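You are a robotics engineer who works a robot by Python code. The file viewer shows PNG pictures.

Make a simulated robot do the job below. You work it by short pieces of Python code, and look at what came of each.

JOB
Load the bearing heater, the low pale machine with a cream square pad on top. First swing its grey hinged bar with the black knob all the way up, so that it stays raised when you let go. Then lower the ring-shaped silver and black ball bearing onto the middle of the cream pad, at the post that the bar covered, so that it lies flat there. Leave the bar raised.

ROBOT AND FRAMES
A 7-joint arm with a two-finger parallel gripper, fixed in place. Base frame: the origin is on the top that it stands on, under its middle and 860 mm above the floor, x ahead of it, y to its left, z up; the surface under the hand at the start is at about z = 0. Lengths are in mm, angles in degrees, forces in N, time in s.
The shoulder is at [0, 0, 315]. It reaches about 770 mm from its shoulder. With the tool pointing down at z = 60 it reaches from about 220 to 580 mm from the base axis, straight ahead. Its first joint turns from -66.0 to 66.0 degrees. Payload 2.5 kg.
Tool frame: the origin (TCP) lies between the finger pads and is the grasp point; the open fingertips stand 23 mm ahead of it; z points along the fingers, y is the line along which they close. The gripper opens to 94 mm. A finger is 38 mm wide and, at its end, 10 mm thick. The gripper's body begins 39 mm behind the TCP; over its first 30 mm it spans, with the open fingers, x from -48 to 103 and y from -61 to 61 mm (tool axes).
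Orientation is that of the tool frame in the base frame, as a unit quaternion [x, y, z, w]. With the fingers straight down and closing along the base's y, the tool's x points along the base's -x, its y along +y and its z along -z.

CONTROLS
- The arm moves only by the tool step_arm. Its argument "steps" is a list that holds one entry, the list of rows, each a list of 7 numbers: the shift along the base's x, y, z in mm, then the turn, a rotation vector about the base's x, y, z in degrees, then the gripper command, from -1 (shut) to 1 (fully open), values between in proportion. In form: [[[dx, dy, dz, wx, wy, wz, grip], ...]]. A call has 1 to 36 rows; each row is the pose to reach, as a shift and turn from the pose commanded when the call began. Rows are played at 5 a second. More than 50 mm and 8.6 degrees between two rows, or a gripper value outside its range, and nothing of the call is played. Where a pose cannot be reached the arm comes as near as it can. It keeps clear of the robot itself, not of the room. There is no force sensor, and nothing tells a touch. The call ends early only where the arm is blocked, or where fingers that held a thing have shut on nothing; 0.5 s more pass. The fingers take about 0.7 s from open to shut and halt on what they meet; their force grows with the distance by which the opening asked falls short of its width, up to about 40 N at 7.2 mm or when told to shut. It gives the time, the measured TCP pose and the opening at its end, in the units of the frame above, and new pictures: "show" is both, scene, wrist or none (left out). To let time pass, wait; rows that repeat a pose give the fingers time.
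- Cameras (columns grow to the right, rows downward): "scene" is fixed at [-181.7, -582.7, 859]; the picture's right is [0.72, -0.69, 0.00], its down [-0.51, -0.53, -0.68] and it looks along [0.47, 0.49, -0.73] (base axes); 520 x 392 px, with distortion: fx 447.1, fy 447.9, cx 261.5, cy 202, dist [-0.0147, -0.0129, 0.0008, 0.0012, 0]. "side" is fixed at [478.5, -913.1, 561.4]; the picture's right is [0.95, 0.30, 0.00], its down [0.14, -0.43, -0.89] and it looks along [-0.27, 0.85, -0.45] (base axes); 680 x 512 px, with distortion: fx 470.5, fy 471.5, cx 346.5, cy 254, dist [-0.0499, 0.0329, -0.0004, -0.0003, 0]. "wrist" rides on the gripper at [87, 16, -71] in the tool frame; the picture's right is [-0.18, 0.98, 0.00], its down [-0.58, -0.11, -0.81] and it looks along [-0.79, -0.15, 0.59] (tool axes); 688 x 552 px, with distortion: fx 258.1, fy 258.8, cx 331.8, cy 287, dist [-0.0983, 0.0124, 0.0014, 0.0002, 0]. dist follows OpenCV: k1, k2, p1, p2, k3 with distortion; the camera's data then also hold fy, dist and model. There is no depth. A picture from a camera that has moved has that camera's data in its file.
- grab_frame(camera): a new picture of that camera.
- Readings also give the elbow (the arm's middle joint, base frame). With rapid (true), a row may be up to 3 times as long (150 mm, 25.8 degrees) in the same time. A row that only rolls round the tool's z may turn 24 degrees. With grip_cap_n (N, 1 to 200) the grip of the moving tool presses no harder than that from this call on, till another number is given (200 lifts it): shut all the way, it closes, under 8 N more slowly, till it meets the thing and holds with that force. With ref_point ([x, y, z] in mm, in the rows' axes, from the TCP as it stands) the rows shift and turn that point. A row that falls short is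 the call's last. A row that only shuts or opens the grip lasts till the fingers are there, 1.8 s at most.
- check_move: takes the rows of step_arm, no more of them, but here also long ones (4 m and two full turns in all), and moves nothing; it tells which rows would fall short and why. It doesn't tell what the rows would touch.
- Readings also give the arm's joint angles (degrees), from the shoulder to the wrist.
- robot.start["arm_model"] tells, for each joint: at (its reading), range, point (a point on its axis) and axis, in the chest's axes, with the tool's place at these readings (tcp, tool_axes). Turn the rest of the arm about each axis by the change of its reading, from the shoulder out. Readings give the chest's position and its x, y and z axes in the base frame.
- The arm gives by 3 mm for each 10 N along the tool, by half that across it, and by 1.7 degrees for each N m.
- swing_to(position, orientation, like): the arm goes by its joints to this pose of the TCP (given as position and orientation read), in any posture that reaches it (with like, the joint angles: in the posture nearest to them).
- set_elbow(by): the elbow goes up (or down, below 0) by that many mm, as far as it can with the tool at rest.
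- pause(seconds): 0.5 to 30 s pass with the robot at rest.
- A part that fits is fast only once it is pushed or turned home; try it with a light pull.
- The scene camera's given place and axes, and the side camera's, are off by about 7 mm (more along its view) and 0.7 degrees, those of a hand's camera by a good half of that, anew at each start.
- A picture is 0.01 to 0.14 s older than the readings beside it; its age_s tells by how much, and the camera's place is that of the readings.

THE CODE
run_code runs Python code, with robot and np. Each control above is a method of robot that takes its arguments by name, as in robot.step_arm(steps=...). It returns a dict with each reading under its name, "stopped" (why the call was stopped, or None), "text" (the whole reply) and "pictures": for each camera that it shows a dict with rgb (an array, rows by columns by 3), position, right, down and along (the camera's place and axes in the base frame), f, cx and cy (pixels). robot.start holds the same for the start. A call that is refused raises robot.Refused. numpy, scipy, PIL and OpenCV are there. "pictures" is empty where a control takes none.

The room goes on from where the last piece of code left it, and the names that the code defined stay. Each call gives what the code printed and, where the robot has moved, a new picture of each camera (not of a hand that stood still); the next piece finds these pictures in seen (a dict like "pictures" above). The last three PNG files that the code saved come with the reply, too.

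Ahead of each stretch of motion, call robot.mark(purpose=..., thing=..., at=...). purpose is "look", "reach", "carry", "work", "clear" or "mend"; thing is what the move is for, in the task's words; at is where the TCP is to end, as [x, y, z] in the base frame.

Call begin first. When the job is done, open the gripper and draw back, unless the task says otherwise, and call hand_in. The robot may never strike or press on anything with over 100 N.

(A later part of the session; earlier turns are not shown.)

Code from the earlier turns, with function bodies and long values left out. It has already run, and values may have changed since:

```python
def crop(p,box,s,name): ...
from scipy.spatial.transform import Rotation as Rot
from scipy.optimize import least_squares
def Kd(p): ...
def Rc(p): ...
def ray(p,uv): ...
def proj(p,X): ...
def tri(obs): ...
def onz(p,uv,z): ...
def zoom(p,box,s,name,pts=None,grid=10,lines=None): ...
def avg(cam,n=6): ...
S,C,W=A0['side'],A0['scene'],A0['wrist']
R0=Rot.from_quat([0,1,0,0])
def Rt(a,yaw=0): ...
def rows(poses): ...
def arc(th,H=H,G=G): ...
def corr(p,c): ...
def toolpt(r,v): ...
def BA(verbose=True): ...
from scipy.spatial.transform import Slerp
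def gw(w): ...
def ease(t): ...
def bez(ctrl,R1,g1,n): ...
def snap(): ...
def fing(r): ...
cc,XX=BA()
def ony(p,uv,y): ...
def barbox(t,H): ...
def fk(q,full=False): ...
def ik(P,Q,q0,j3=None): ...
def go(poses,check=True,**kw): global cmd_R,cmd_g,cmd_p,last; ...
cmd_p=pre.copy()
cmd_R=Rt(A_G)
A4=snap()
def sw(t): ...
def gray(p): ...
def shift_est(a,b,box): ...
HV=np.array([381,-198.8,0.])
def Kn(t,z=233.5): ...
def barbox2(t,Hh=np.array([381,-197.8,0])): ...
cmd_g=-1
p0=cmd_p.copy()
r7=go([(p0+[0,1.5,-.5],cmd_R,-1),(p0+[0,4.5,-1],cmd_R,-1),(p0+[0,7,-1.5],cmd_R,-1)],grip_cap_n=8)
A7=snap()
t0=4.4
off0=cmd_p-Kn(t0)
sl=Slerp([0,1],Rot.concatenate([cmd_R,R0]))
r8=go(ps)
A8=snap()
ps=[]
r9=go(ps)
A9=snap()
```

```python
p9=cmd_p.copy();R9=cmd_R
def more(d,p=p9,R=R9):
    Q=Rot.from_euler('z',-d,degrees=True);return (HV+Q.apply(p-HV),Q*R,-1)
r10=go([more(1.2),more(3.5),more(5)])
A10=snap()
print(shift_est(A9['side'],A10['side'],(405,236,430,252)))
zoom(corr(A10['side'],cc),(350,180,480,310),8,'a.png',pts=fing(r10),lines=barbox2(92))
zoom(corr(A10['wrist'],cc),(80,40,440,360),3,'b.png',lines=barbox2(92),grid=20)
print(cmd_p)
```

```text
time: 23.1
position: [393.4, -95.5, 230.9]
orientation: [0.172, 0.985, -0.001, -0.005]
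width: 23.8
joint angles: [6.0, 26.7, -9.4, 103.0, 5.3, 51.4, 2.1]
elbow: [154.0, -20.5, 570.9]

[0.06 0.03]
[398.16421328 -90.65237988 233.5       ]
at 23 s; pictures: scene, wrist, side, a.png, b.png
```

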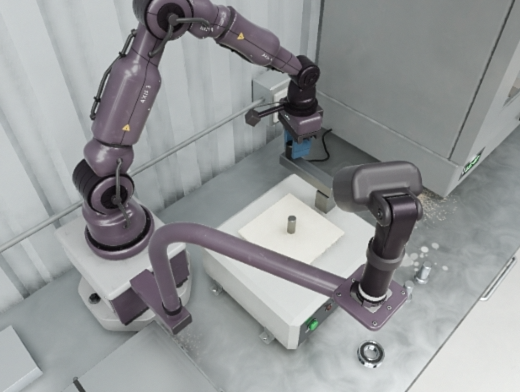

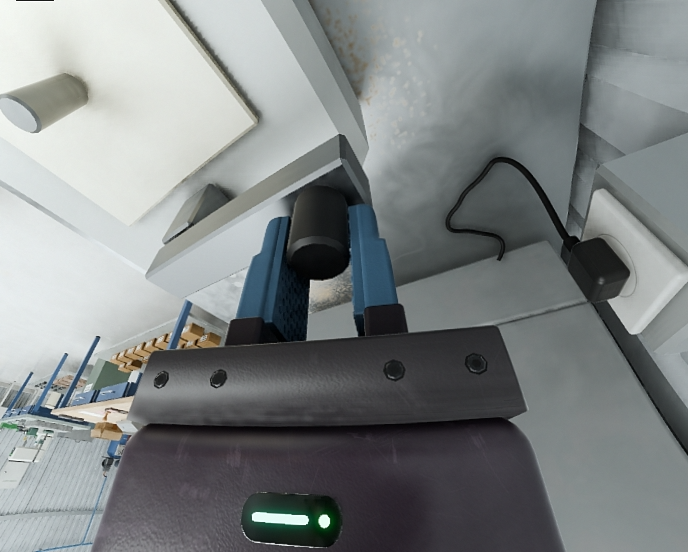

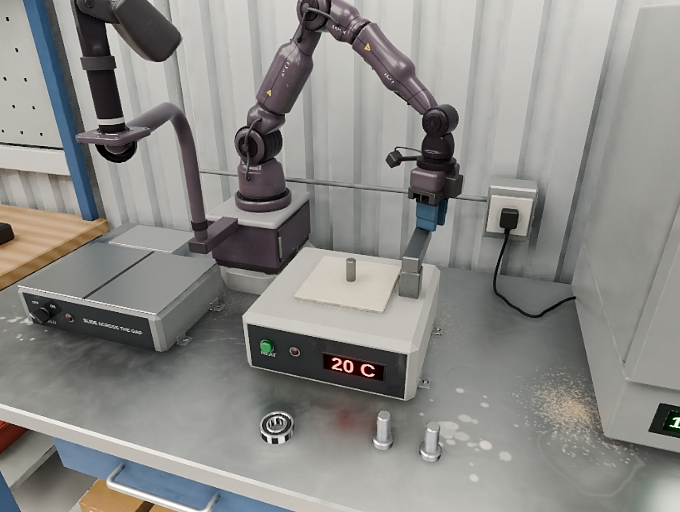

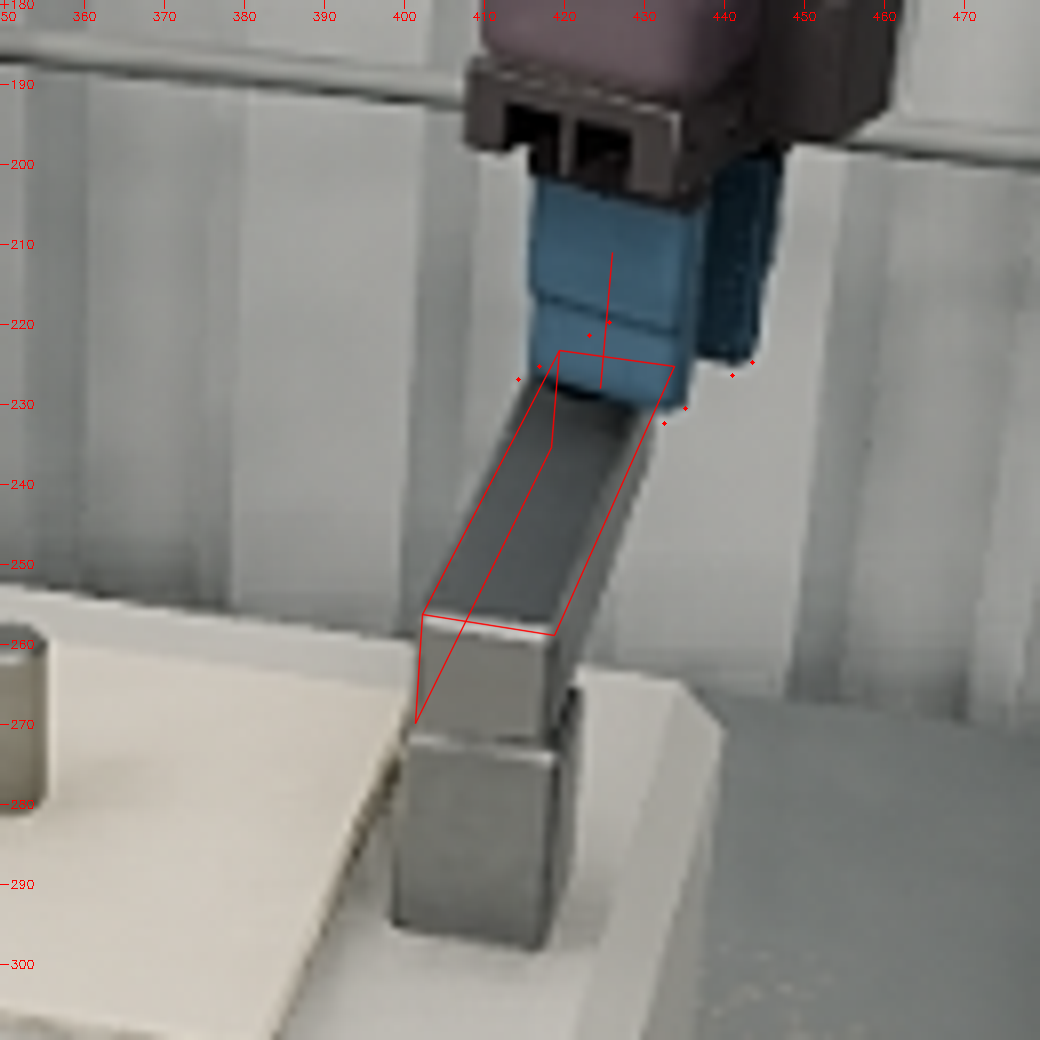

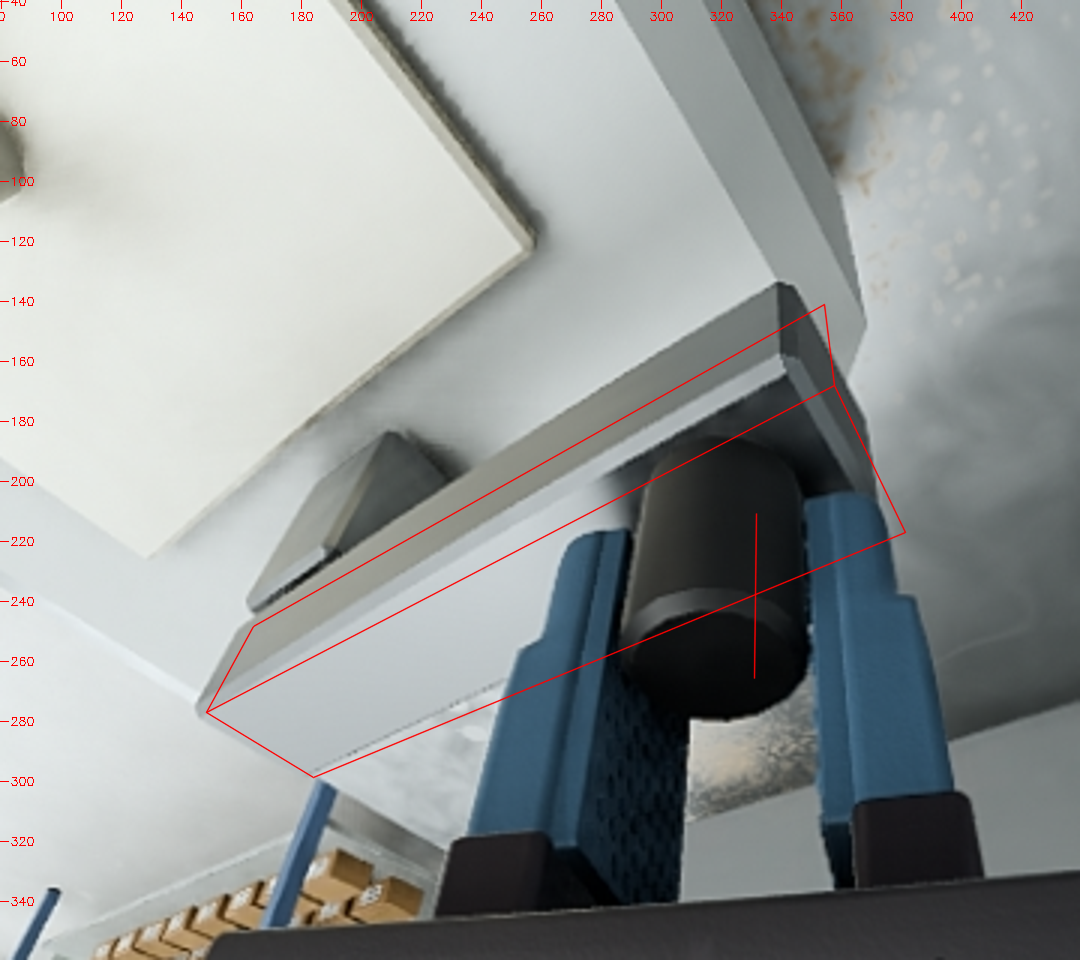

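```python
print('button',tri([(corr(S,cc),(265.5,347)),(corr(C,cc),(313,324.3))]))
print('tube foot',tri([(corr(S,cc),(198.5,224)),(corr(C,cc),(172,305))]))
print('tube bend',tri([(corr(S,cc),(170,109)),(corr(C,cc),(180,232))]))
print('plate',tri([(corr(S,cc),(113,131)),(corr(C,cc),(371,298))]))
print('front',onz(corr(S,cc),(251,366),0),onz(corr(S,cc),(405,400),0))
B=np.array([233.6,-456.2,14.5])
def circ(c,r,n=40): a=np.linspace(0,2*np.pi,n);return np.array(c)+r*np.c_[np.cos(a),np.sin(a),0*a]
zoom(corr(A4['wrist'],cc),(30,15,120,100),10,'a.png',lines=[circ(B,26),circ(B,12.5)])
zoom(corr(A7['wrist'],cc),(55,85,135,160),11,'b.png',lines=[circ(B,26),circ(B,12.5)])
PT=np.array([271,-198.3,171])
zoom(corr(A8['wrist'],cc),(85,70,180,155),10,'c.png',lines=[circ(PT,9),circ([271,-198.3,126],9)])
ps=[(cmd_p,cmd_R,gw(50))]
cg=cmd_g;cmd_g=gw(50)
ps2=bez([cmd_p+[0,0,110],[380,-130,340],[240,-450,330],[233.6,-456.2,260],[233.6,-456.2,75]],R0,gw(78),20);cmd_g=cg
for p,R,g in ps2:print(p.round(0),end=' ')
print(robot.check_move(steps=[rows(ps+ps2+[([233.6,-456.2,26],R0,gw(78))])])['text'])
```

```text
button (array([ 171.8704831 , -354.2085954 ,   67.49566699]), [array([ 0.2, -0.2]), array([0. , 0.2])])
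tube foot (array([ -28.34553544, -209.87898299,  202.89120935]), [array([-0., -0.]), array([-0., -0.])])
tube bend (array([ -12.99071152, -261.89354771,  425.52950968]), [array([-0.2,  0.1]), array([ 0. , -0.2])])
plate (array([  71.85977964, -482.76948865,  441.90973761]), [array([-1.6,  1.1]), array([-0.2, -2.1])])
front [ 128.28877373 -335.58423059    0.        ] [ 407.02873333 -334.82529359    0.        ]
[398. -91. 238.] [398. -91. 251.] [397. -94. 270.] [ 392. -105.  293.] [ 381. -130.  311.] [ 366. -162.  319.] [ 350. -199.  322.] [ 333. -238.  320.] [ 315. -278.  314.] [ 296. -319.  304.] [ 279. -358.  289.] [ 263. -394.  268.] [ 249. -423.  239.] [ 241. -442.  205.] [ 236. -451.  170.] [ 234. -455.  138.] [ 234. -456.  112.] [ 234. -456.   92.] [ 234. -456.   79.] [ 234. -456.   75.] every row is in reach
at 23 s; pictures: scene, wrist, side, a.png, b.png, c.png
```

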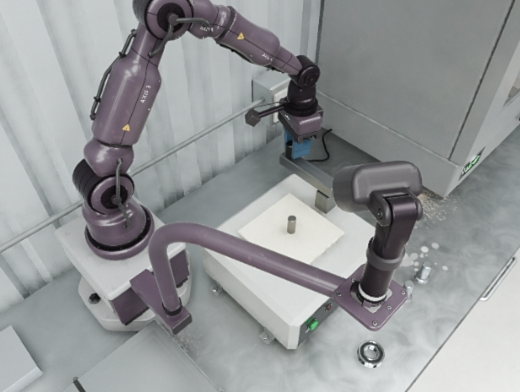

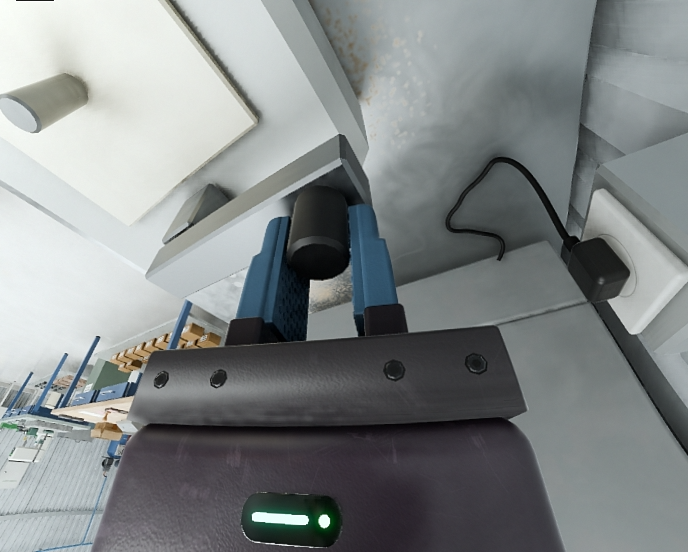

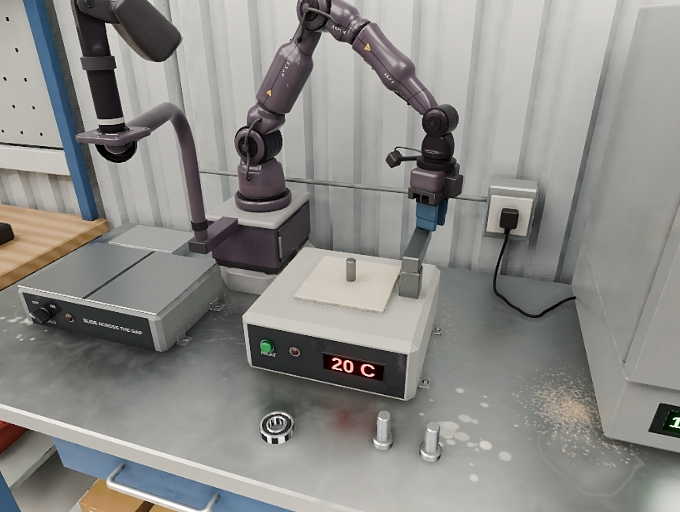

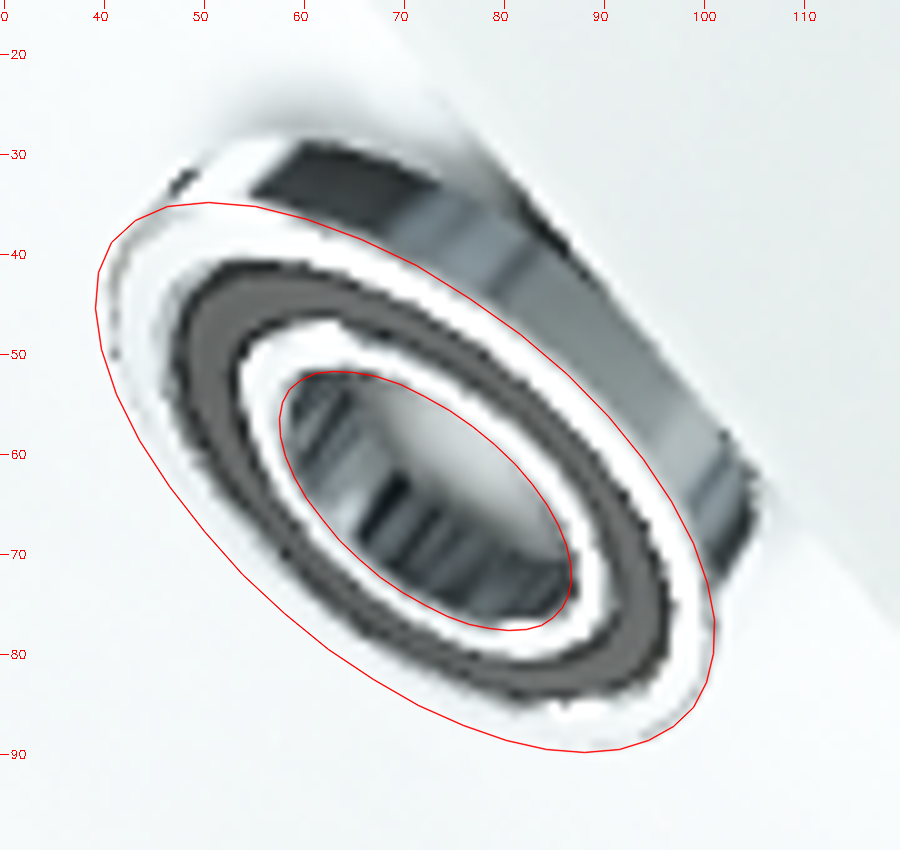

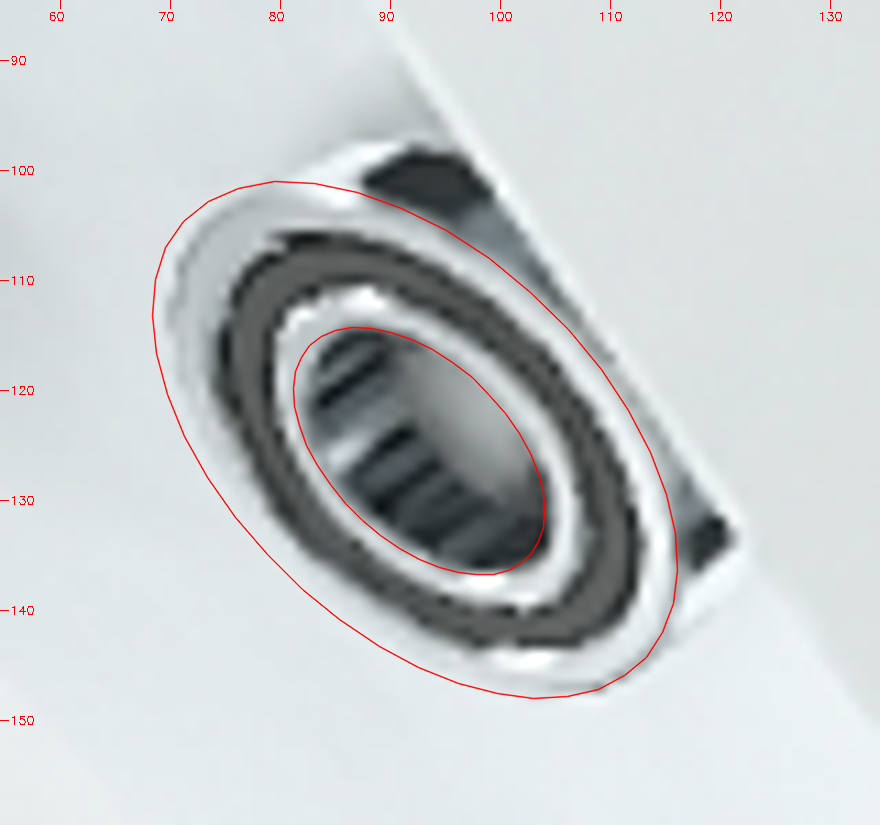

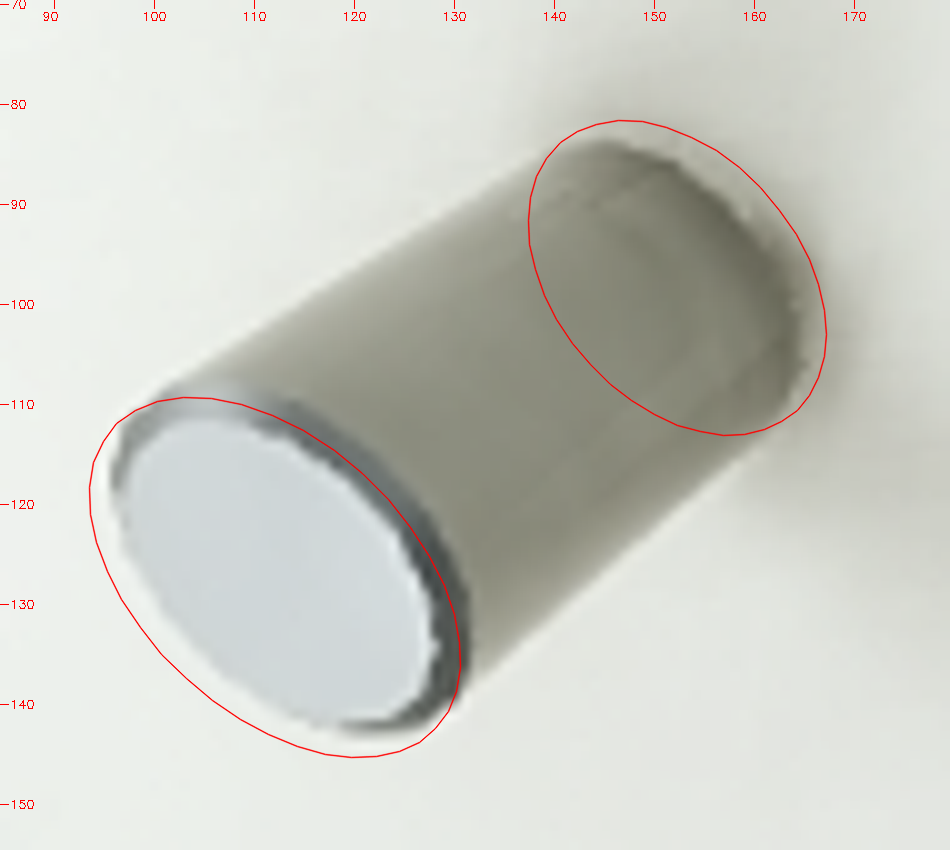

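```python
robot.mark(purpose='clear',thing='grey hinged bar with the black knob',at=[395,-93,234])
go([(np.array([395,-93,234.]),cmd_R,gw(52))])
robot.mark(purpose='reach',thing='ball bearing',at=[233.6,-456,26])
ps2=bez([cmd_p+[0,0,100],[385,-130,290],[250,-450,260],[233.6,-456,235],[233.6,-456,62]],R0,gw(76),20)
print([p.round(0).tolist() for p,R,g in ps2])
r11=go(ps2)
A11=snap()
zoom(corr(A11['wrist'],cc),(200,100,460,320),4,'a.png',lines=[circ(B,25),circ(B,12),circ(B*[1,1,0],25)],pts=fing(r11))
zoom(corr(A11['side'],cc),(230,360,330,460),10,'b.png',lines=[circ(B,25)],pts=fing(r11))
zoom(corr(A11['side'],cc),(335,190,465,310),8,'c.png',lines=barbox2(90))
print(shift_est(A9['side'],A11['side'],(405,236,430,252)))
```

```text
time: 23.8
position: [394.1, -94.3, 231.9]
orientation: [0.173, 0.985, 0.001, 0.001]
width: 52.1
joint angles: [5.9, 26.3, -9.3, 103.5, 5.4, 50.6, 2.2]
elbow: [157.4, -18.2, 572.1]

[[395.0, -93.0, 238.0], [395.0, -94.0, 250.0], [394.0, -97.0, 268.0], [388.0, -113.0, 285.0], [377.0, -140.0, 290.0], [364.0, -171.0, 290.0], [350.0, -205.0, 286.0], [335.0, -242.0, 280.0], [319.0, -279.0, 271.0], [302.0, -317.0, 261.0], [285.0, -353.0, 248.0], [269.0, -388.0, 231.0], [255.0, -417.0, 209.0], [244.0, -439.0, 181.0], [238.0, -450.0, 150.0], [235.0, -454.0, 121.0], [234.0, -456.0, 96.0], [234.0, -456.0, 78.0], [234.0, -456.0, 66.0], [234.0, -456.0, 62.0]]
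time: 28.1
position: [233.7, -456.7, 60.8]
orientation: [0.0, 1.0, -0.002, -0.001]
width: 75.1
joint angles: [55.4, 64.2, -12.6, 71.7, 15.7, 45.8, -72.1]
elbow: [156.0, -233.1, 420.9]

[ 1.21 -2.62]
at 28 s; pictures: scene, wrist, side, a.png, b.png, c.png
```

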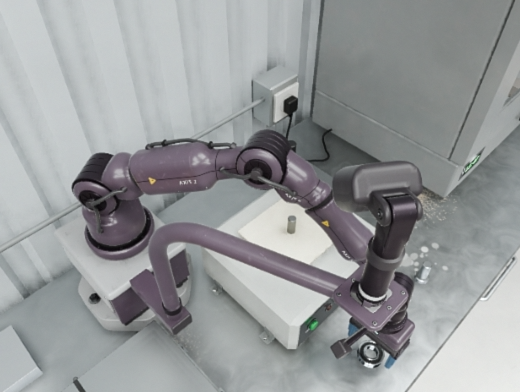

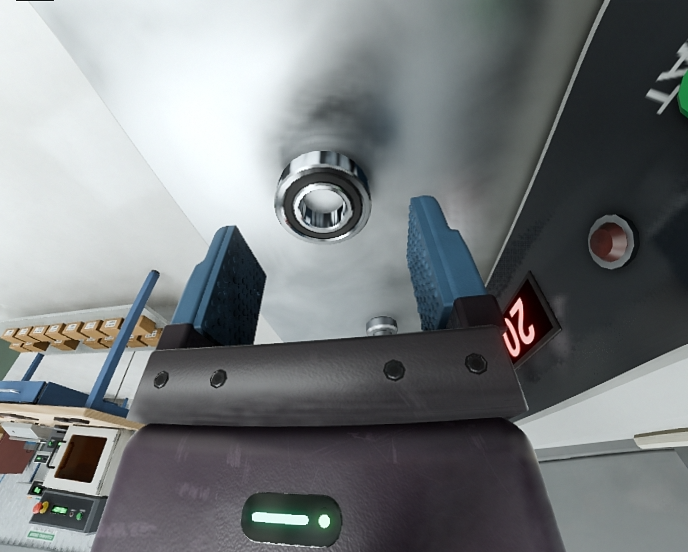

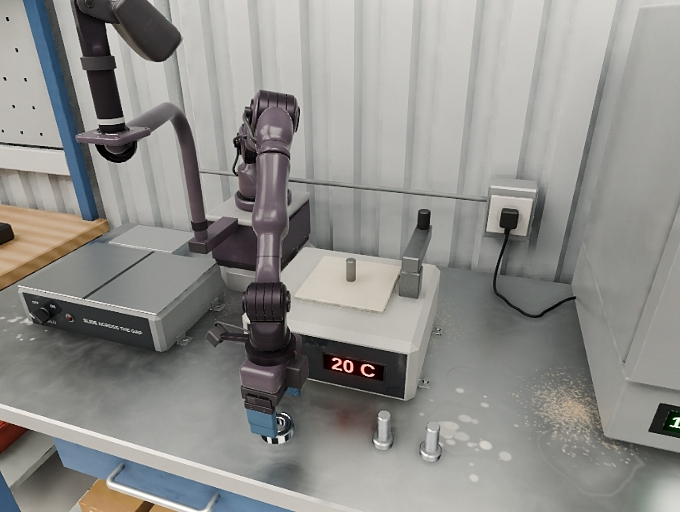

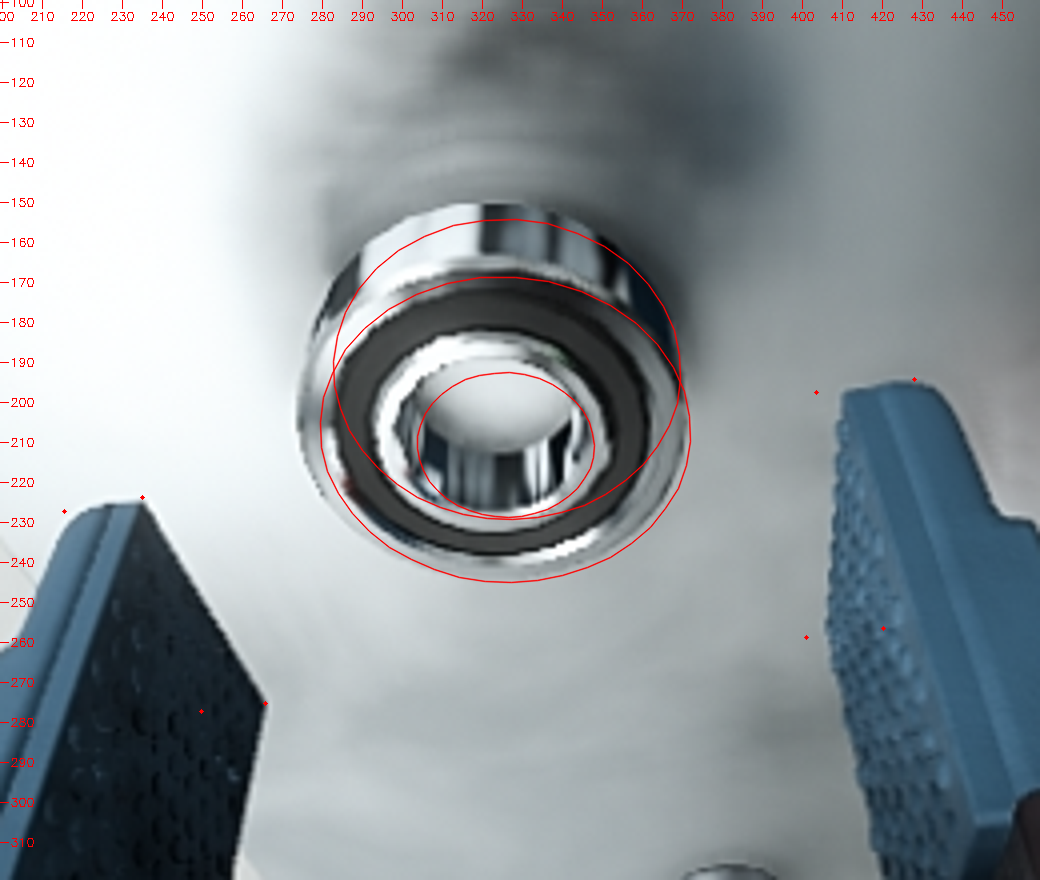

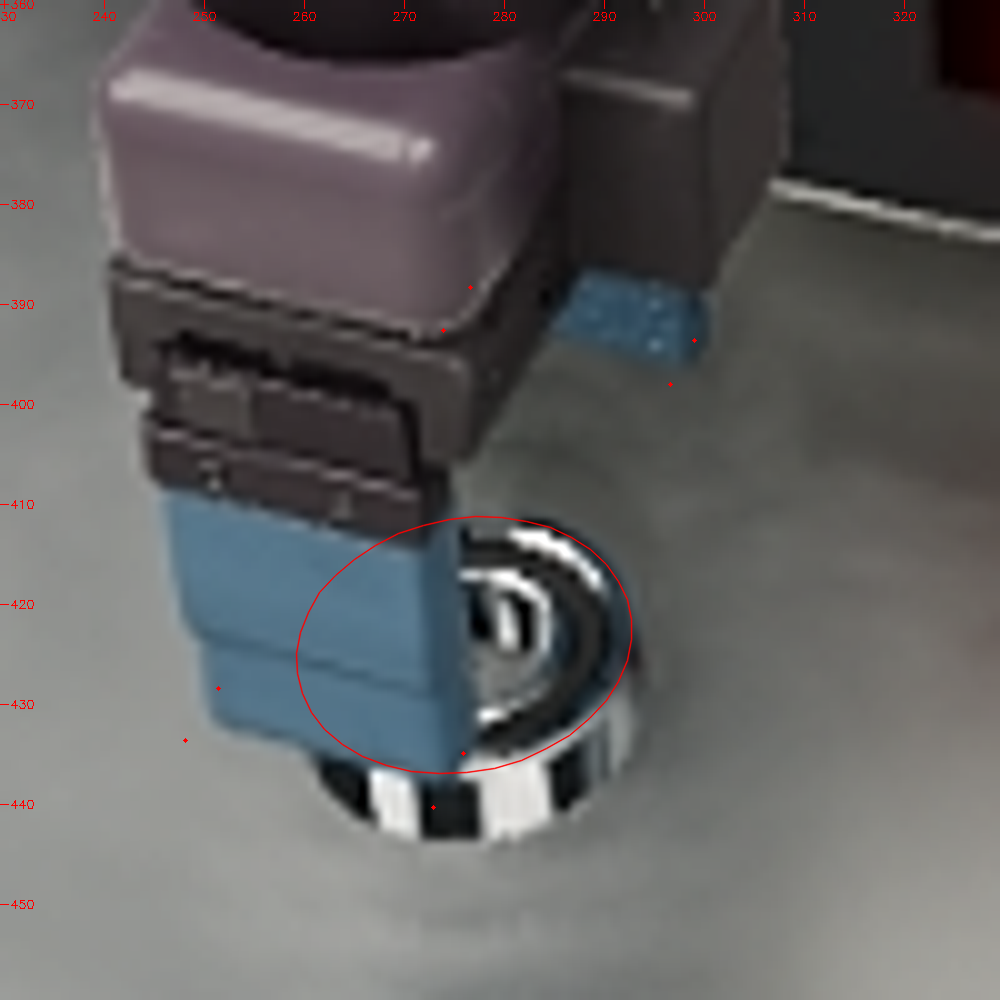

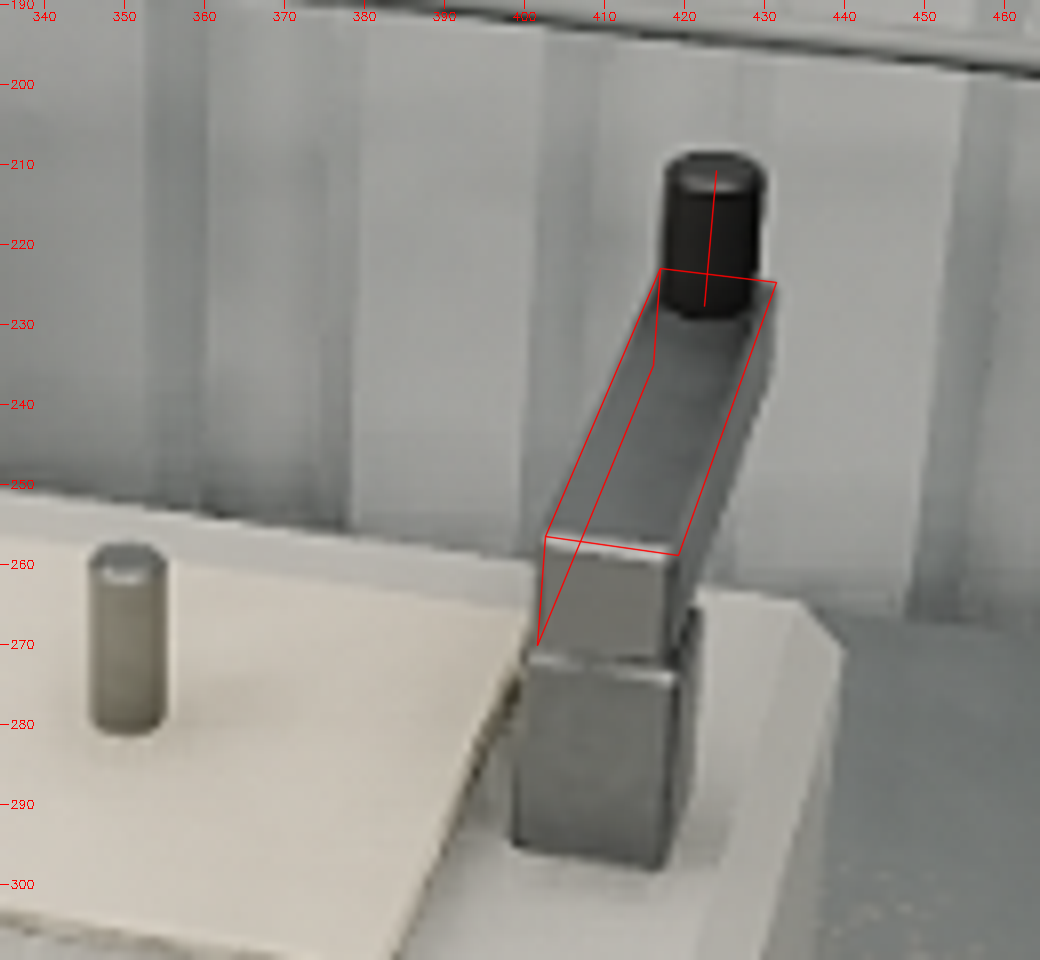

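```python
GB=np.array([231.8,-458.3,26.3])
go(bez([GB],R0,gw(68),5))
r12=go([(GB,R0,-1)],grip_cap_n=25)
A12=snap()
zoom(corr(A12['wrist'],cc),(220,160,440,340),5,'a.png',pts=fing(r12))
zoom(corr(A12['side'],cc),(230,370,330,470),10,'b.png',lines=[circ(B,25)],pts=fing(r12))
```

```text
time: 29.4
position: [232.4, -457.4, 25.5]
orientation: [0.0, 1.0, -0.002, -0.001]
width: 68.7
joint angles: [56.3, 69.4, -11.8, 68.5, 15.9, 43.6, -72.2]
elbow: [154.8, -242.7, 394.0]

time: 30.6
position: [232.5, -457.4, 25.6]
orientation: [0.0, 1.0, -0.002, -0.001]
width: 50.5
joint angles: [56.3, 69.4, -11.8, 68.5, 15.9, 43.5, -72.2]
elbow: [154.9, -243.3, 394.9]
at 31 s; pictures: scene, wrist, side, a.png, b.png
```

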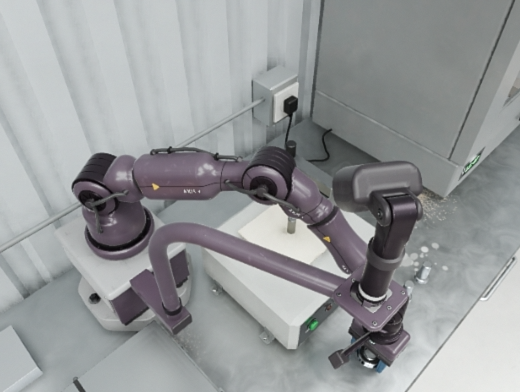

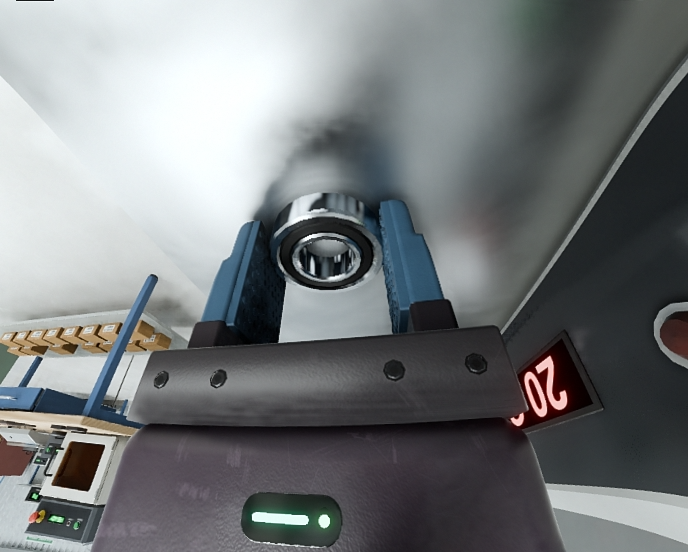

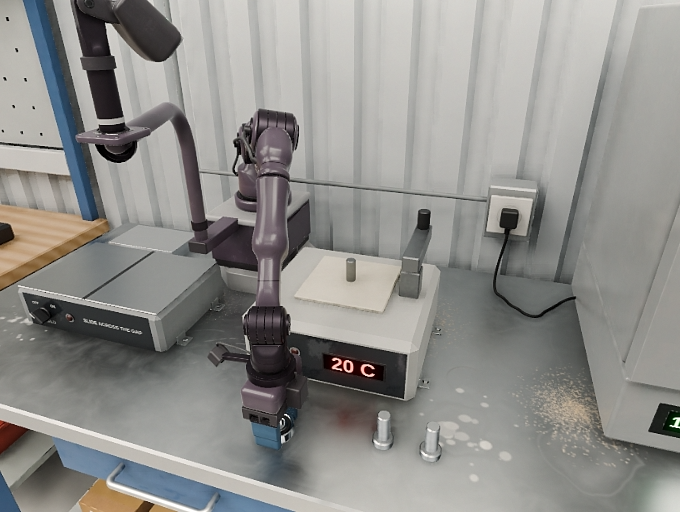

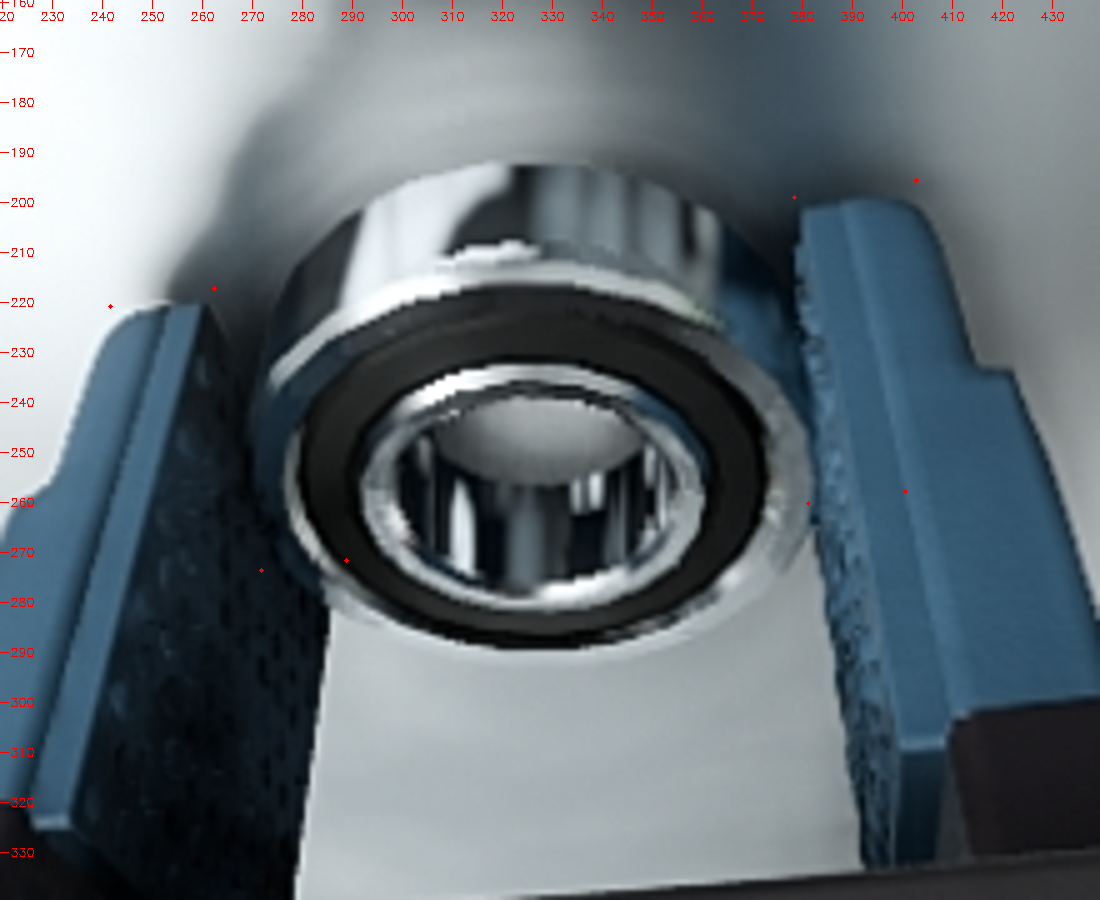

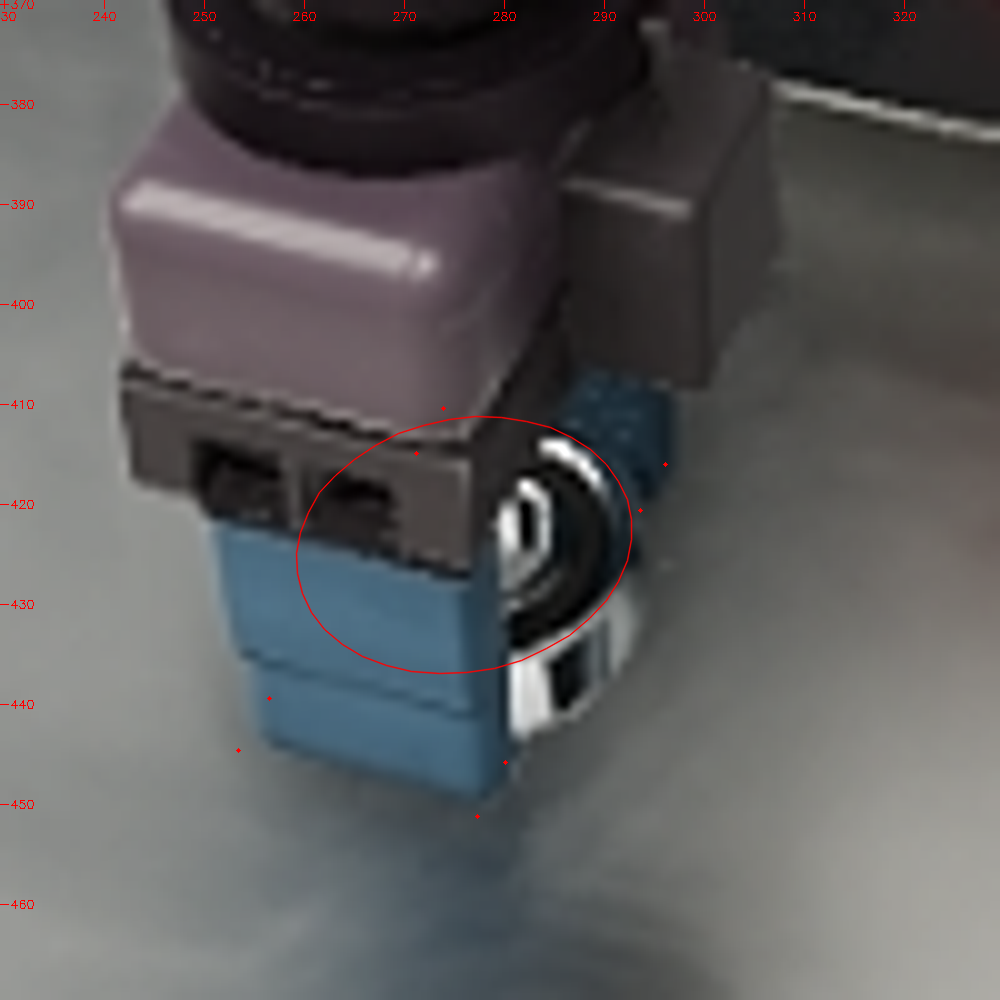

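```python
PP=np.array([271,-198.8,210.])
robot.mark(purpose='carry',thing='ball bearing',at=[271,-198.8,152])
ps=bez([GB+[0,0,190],[240,-440,250],[268,-230,255],PP+[0,0,50],PP],R0,-1,18)
print([p.round(0).tolist() for p,R,g in ps])
r13=go(ps)
A13=snap()
PB=np.array([271,-198.3,126.])
zoom(corr(A13['wrist'],cc),(230,130,420,310),6,'a.png',lines=[circ(PT,8.7),circ(PB,8.7)])
zoom(corr(A13['side'],cc),(310,210,390,290),13,'b.png',pts=fing(r13))
zoom(corr(A13['scene'],cc),(255,175,325,245),14,'c.png',pts=fing(r13))
```

```text
[[232.0, -458.0, 30.0], [232.0, -458.0, 41.0], [232.0, -458.0, 59.0], [232.0, -457.0, 81.0], [233.0, -455.0, 108.0], [234.0, -449.0, 138.0], [236.0, -438.0, 170.0], [240.0, -418.0, 198.0], [244.0, -389.0, 219.0], [250.0, -356.0, 233.0], [254.0, -322.0, 242.0], [259.0, -290.0, 246.0], [263.0, -259.0, 247.0], [267.0, -232.0, 245.0], [270.0, -211.0, 238.0], [271.0, -201.0, 225.0], [271.0, -199.0, 214.0], [271.0, -199.0, 210.0]]
time: 34.5
position: [273.0, -199.3, 208.7]
orientation: [0.0, 1.0, -0.002, -0.001]
width: 50.4
joint angles: [25.4, 19.0, -12.0, 121.0, 5.8, 40.6, -41.2]
elbow: [106.6, -57.9, 591.6]
at 35 s; pictures: scene, wrist, side, a.png, b.png, c.png
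```

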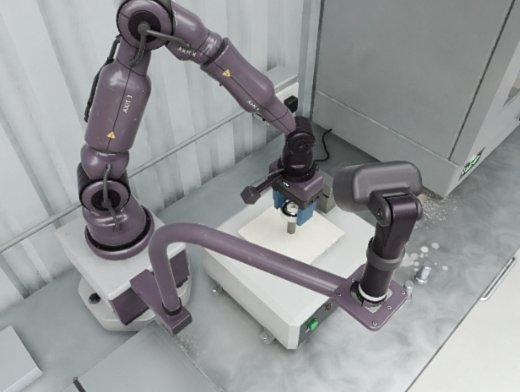

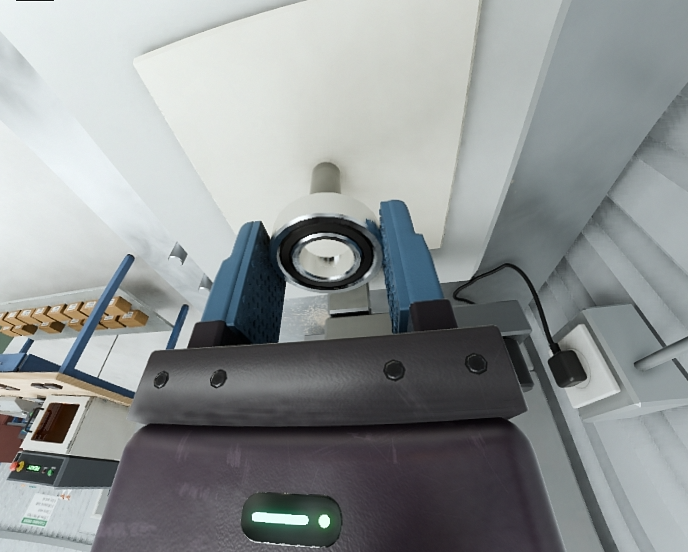

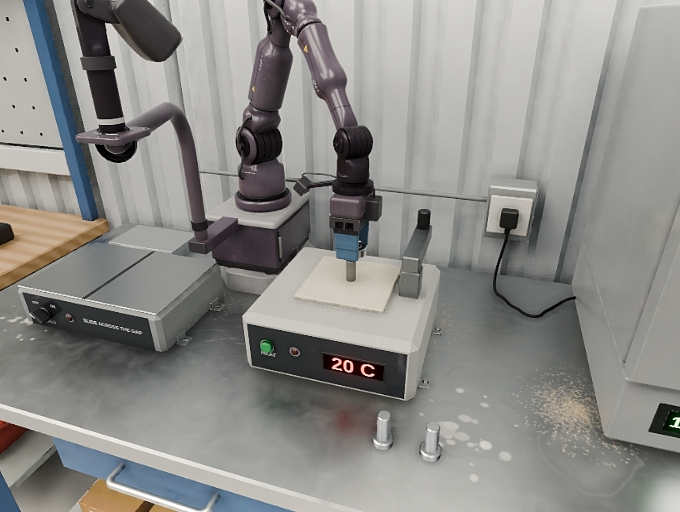

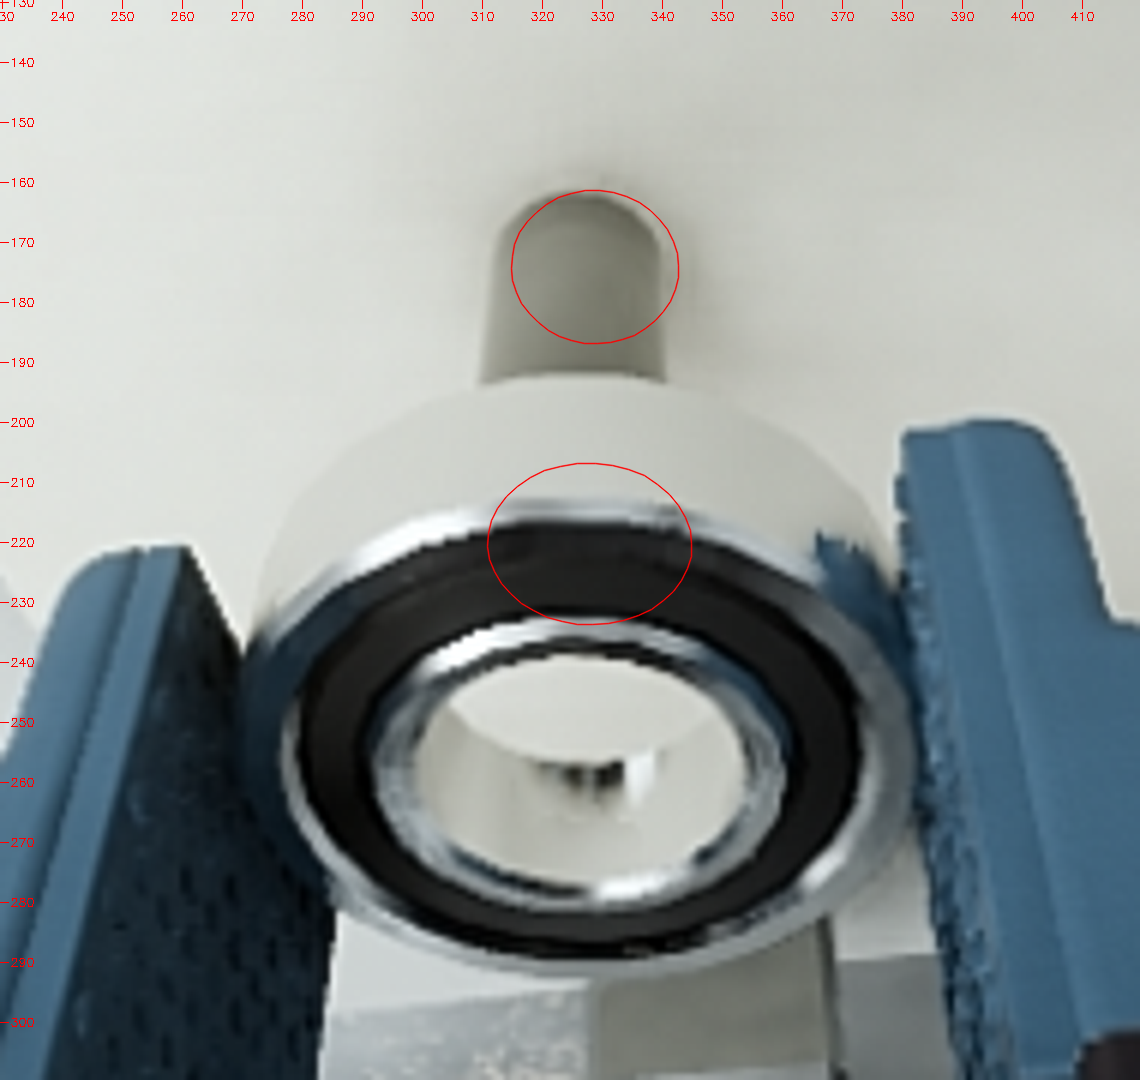

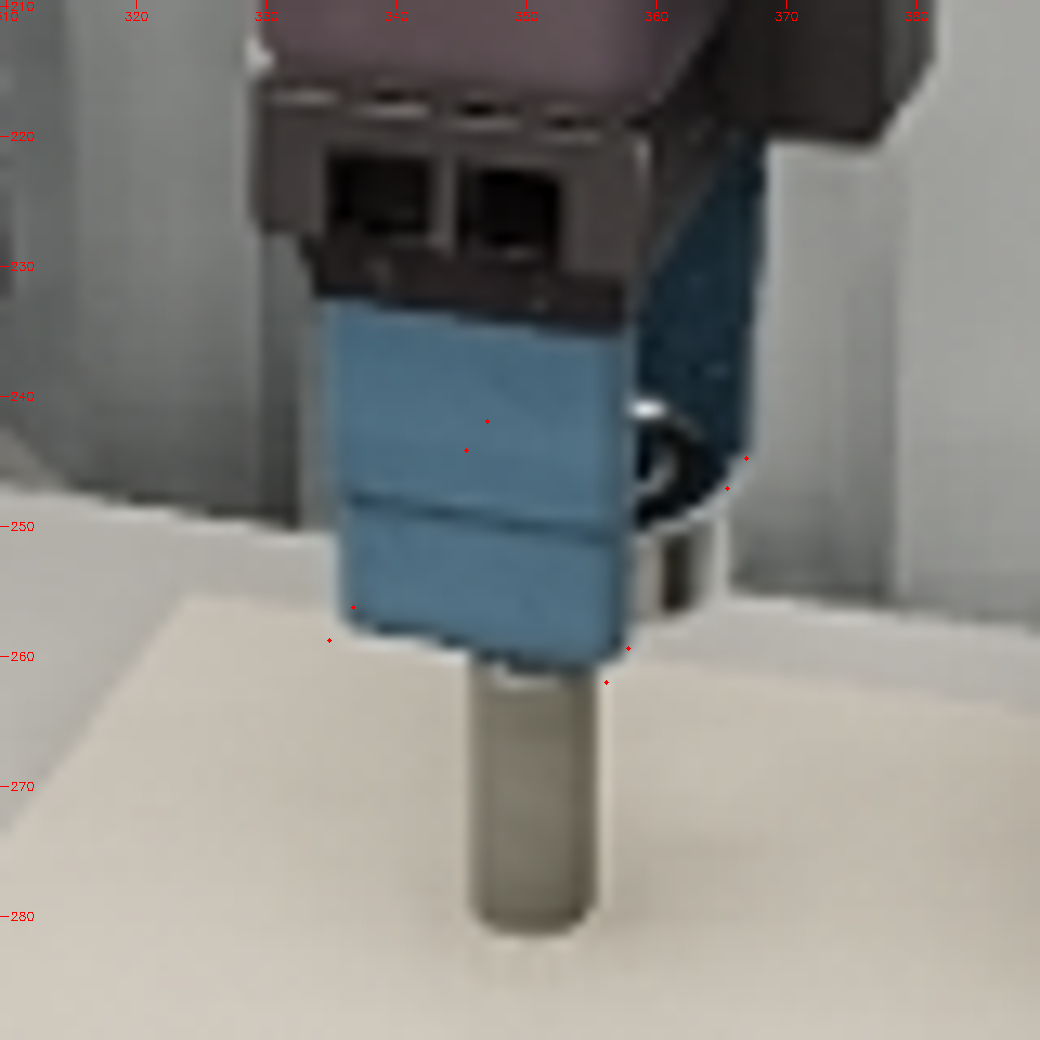

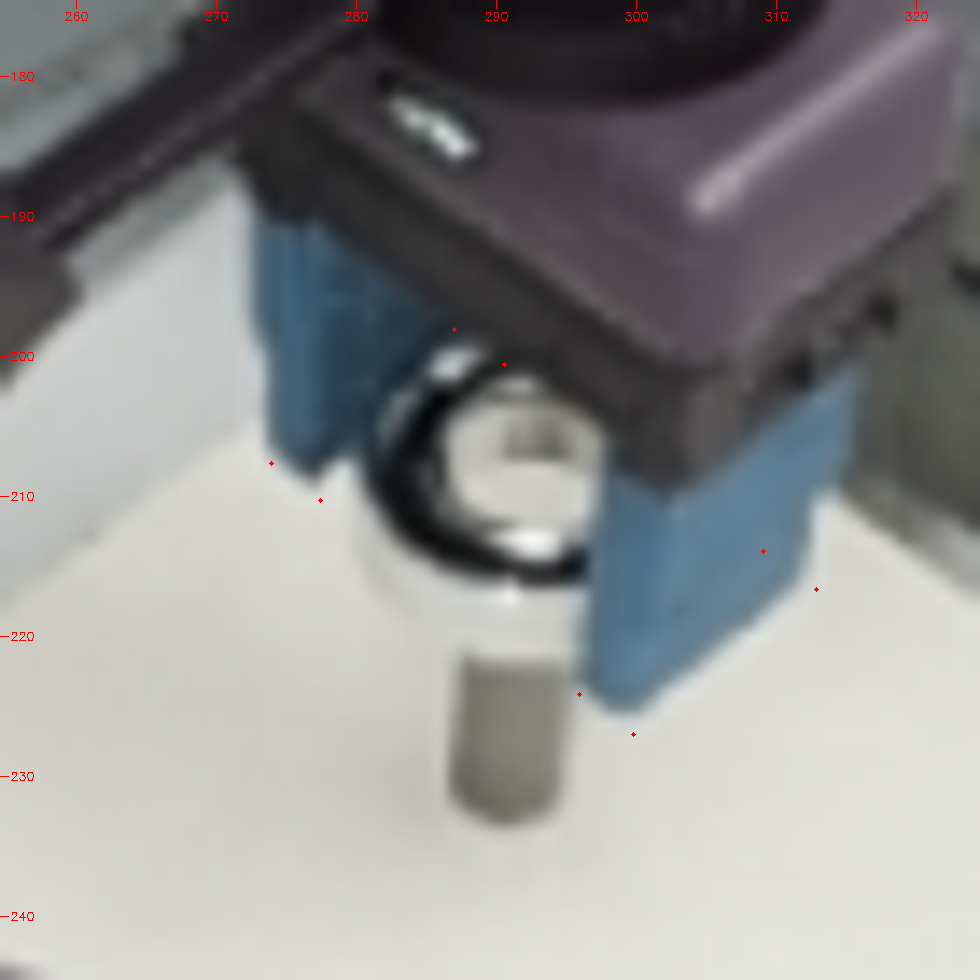

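```python
Wc=corr(A13['wrist'],cc)
px=lambda x,y:(230+(x+.5)/6-.5,130+(y+.5)/6-.5)
def fitc(L,z,r=None):
    Q=np.array([onz(Wc,px(*a),z)[:2] for a in L])
    s=least_squares(lambda v:np.linalg.norm(Q-v[:2],axis=1)-(v[2] if r is None else r),[271,-198,15]);return s.x.round(1)
for z in (198,199.5,201):
    print(z,fitc([(580,520),(300,735),(863,745),(585,957)],z),fitc([(580,616),(372,770),(787,775),(585,913)],z),fitc([(580,498),(243,720),(917,745),(585,978)],z))
print('post',fitc([(498,250),(659,258),(580,192),(520,212),(640,216)],126))
print('side',onz(corr(S,cc),(365.6,252),189), 'cam z',Wc['position'],corr(A12['wrist'],cc)['position'])
print(tri([(corr(S,cc),(350.5,259.5)),(corr(C,cc),(291.6,216.8)),(corr(A8['wrist'],cc),(112.7,126.6))]))
Bc=np.array([271.5,-198.5,199])
zoom(corr(A13['side'],cc),(325,230,380,290),14,'b.png',lines=[circ(Bc,26),circ(Bc-[0,0,15],26),circ(PB,8.5)])
zoom(corr(A13['scene'],cc),(265,185,320,240),16,'c.png',lines=[circ(Bc,21),circ(Bc-[0,0,15],26),circ(PB,8.5)])
```

```text
198 [ 270.1 -198.4   21.9] [ 270.8 -198.7   15.7] [ 270.7 -198.6   25.2]
199.5 [ 268.5 -198.    21.5] [ 269.1 -198.3   15.4] [ 269.1 -198.3   24.7]
201 [ 266.9 -197.7   21.1] [ 267.5 -198.    15.1] [ 267.5 -197.9   24.2]
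post [ 270.6 -199.9    8.5]
side [ 298.90890263 -199.76882457  189.        ] cam z [ 187.2431959  -180.70197456  275.89230529] [ 148.24178199 -439.79515609   93.69623457]
(array([ 271.14300081, -198.05555461,  169.97422293]), [array([ 0. , -0.5]), array([0.1, 0.6]), array([1.2, 0.7])])
at 35 s; pictures: b.png, c.png
```

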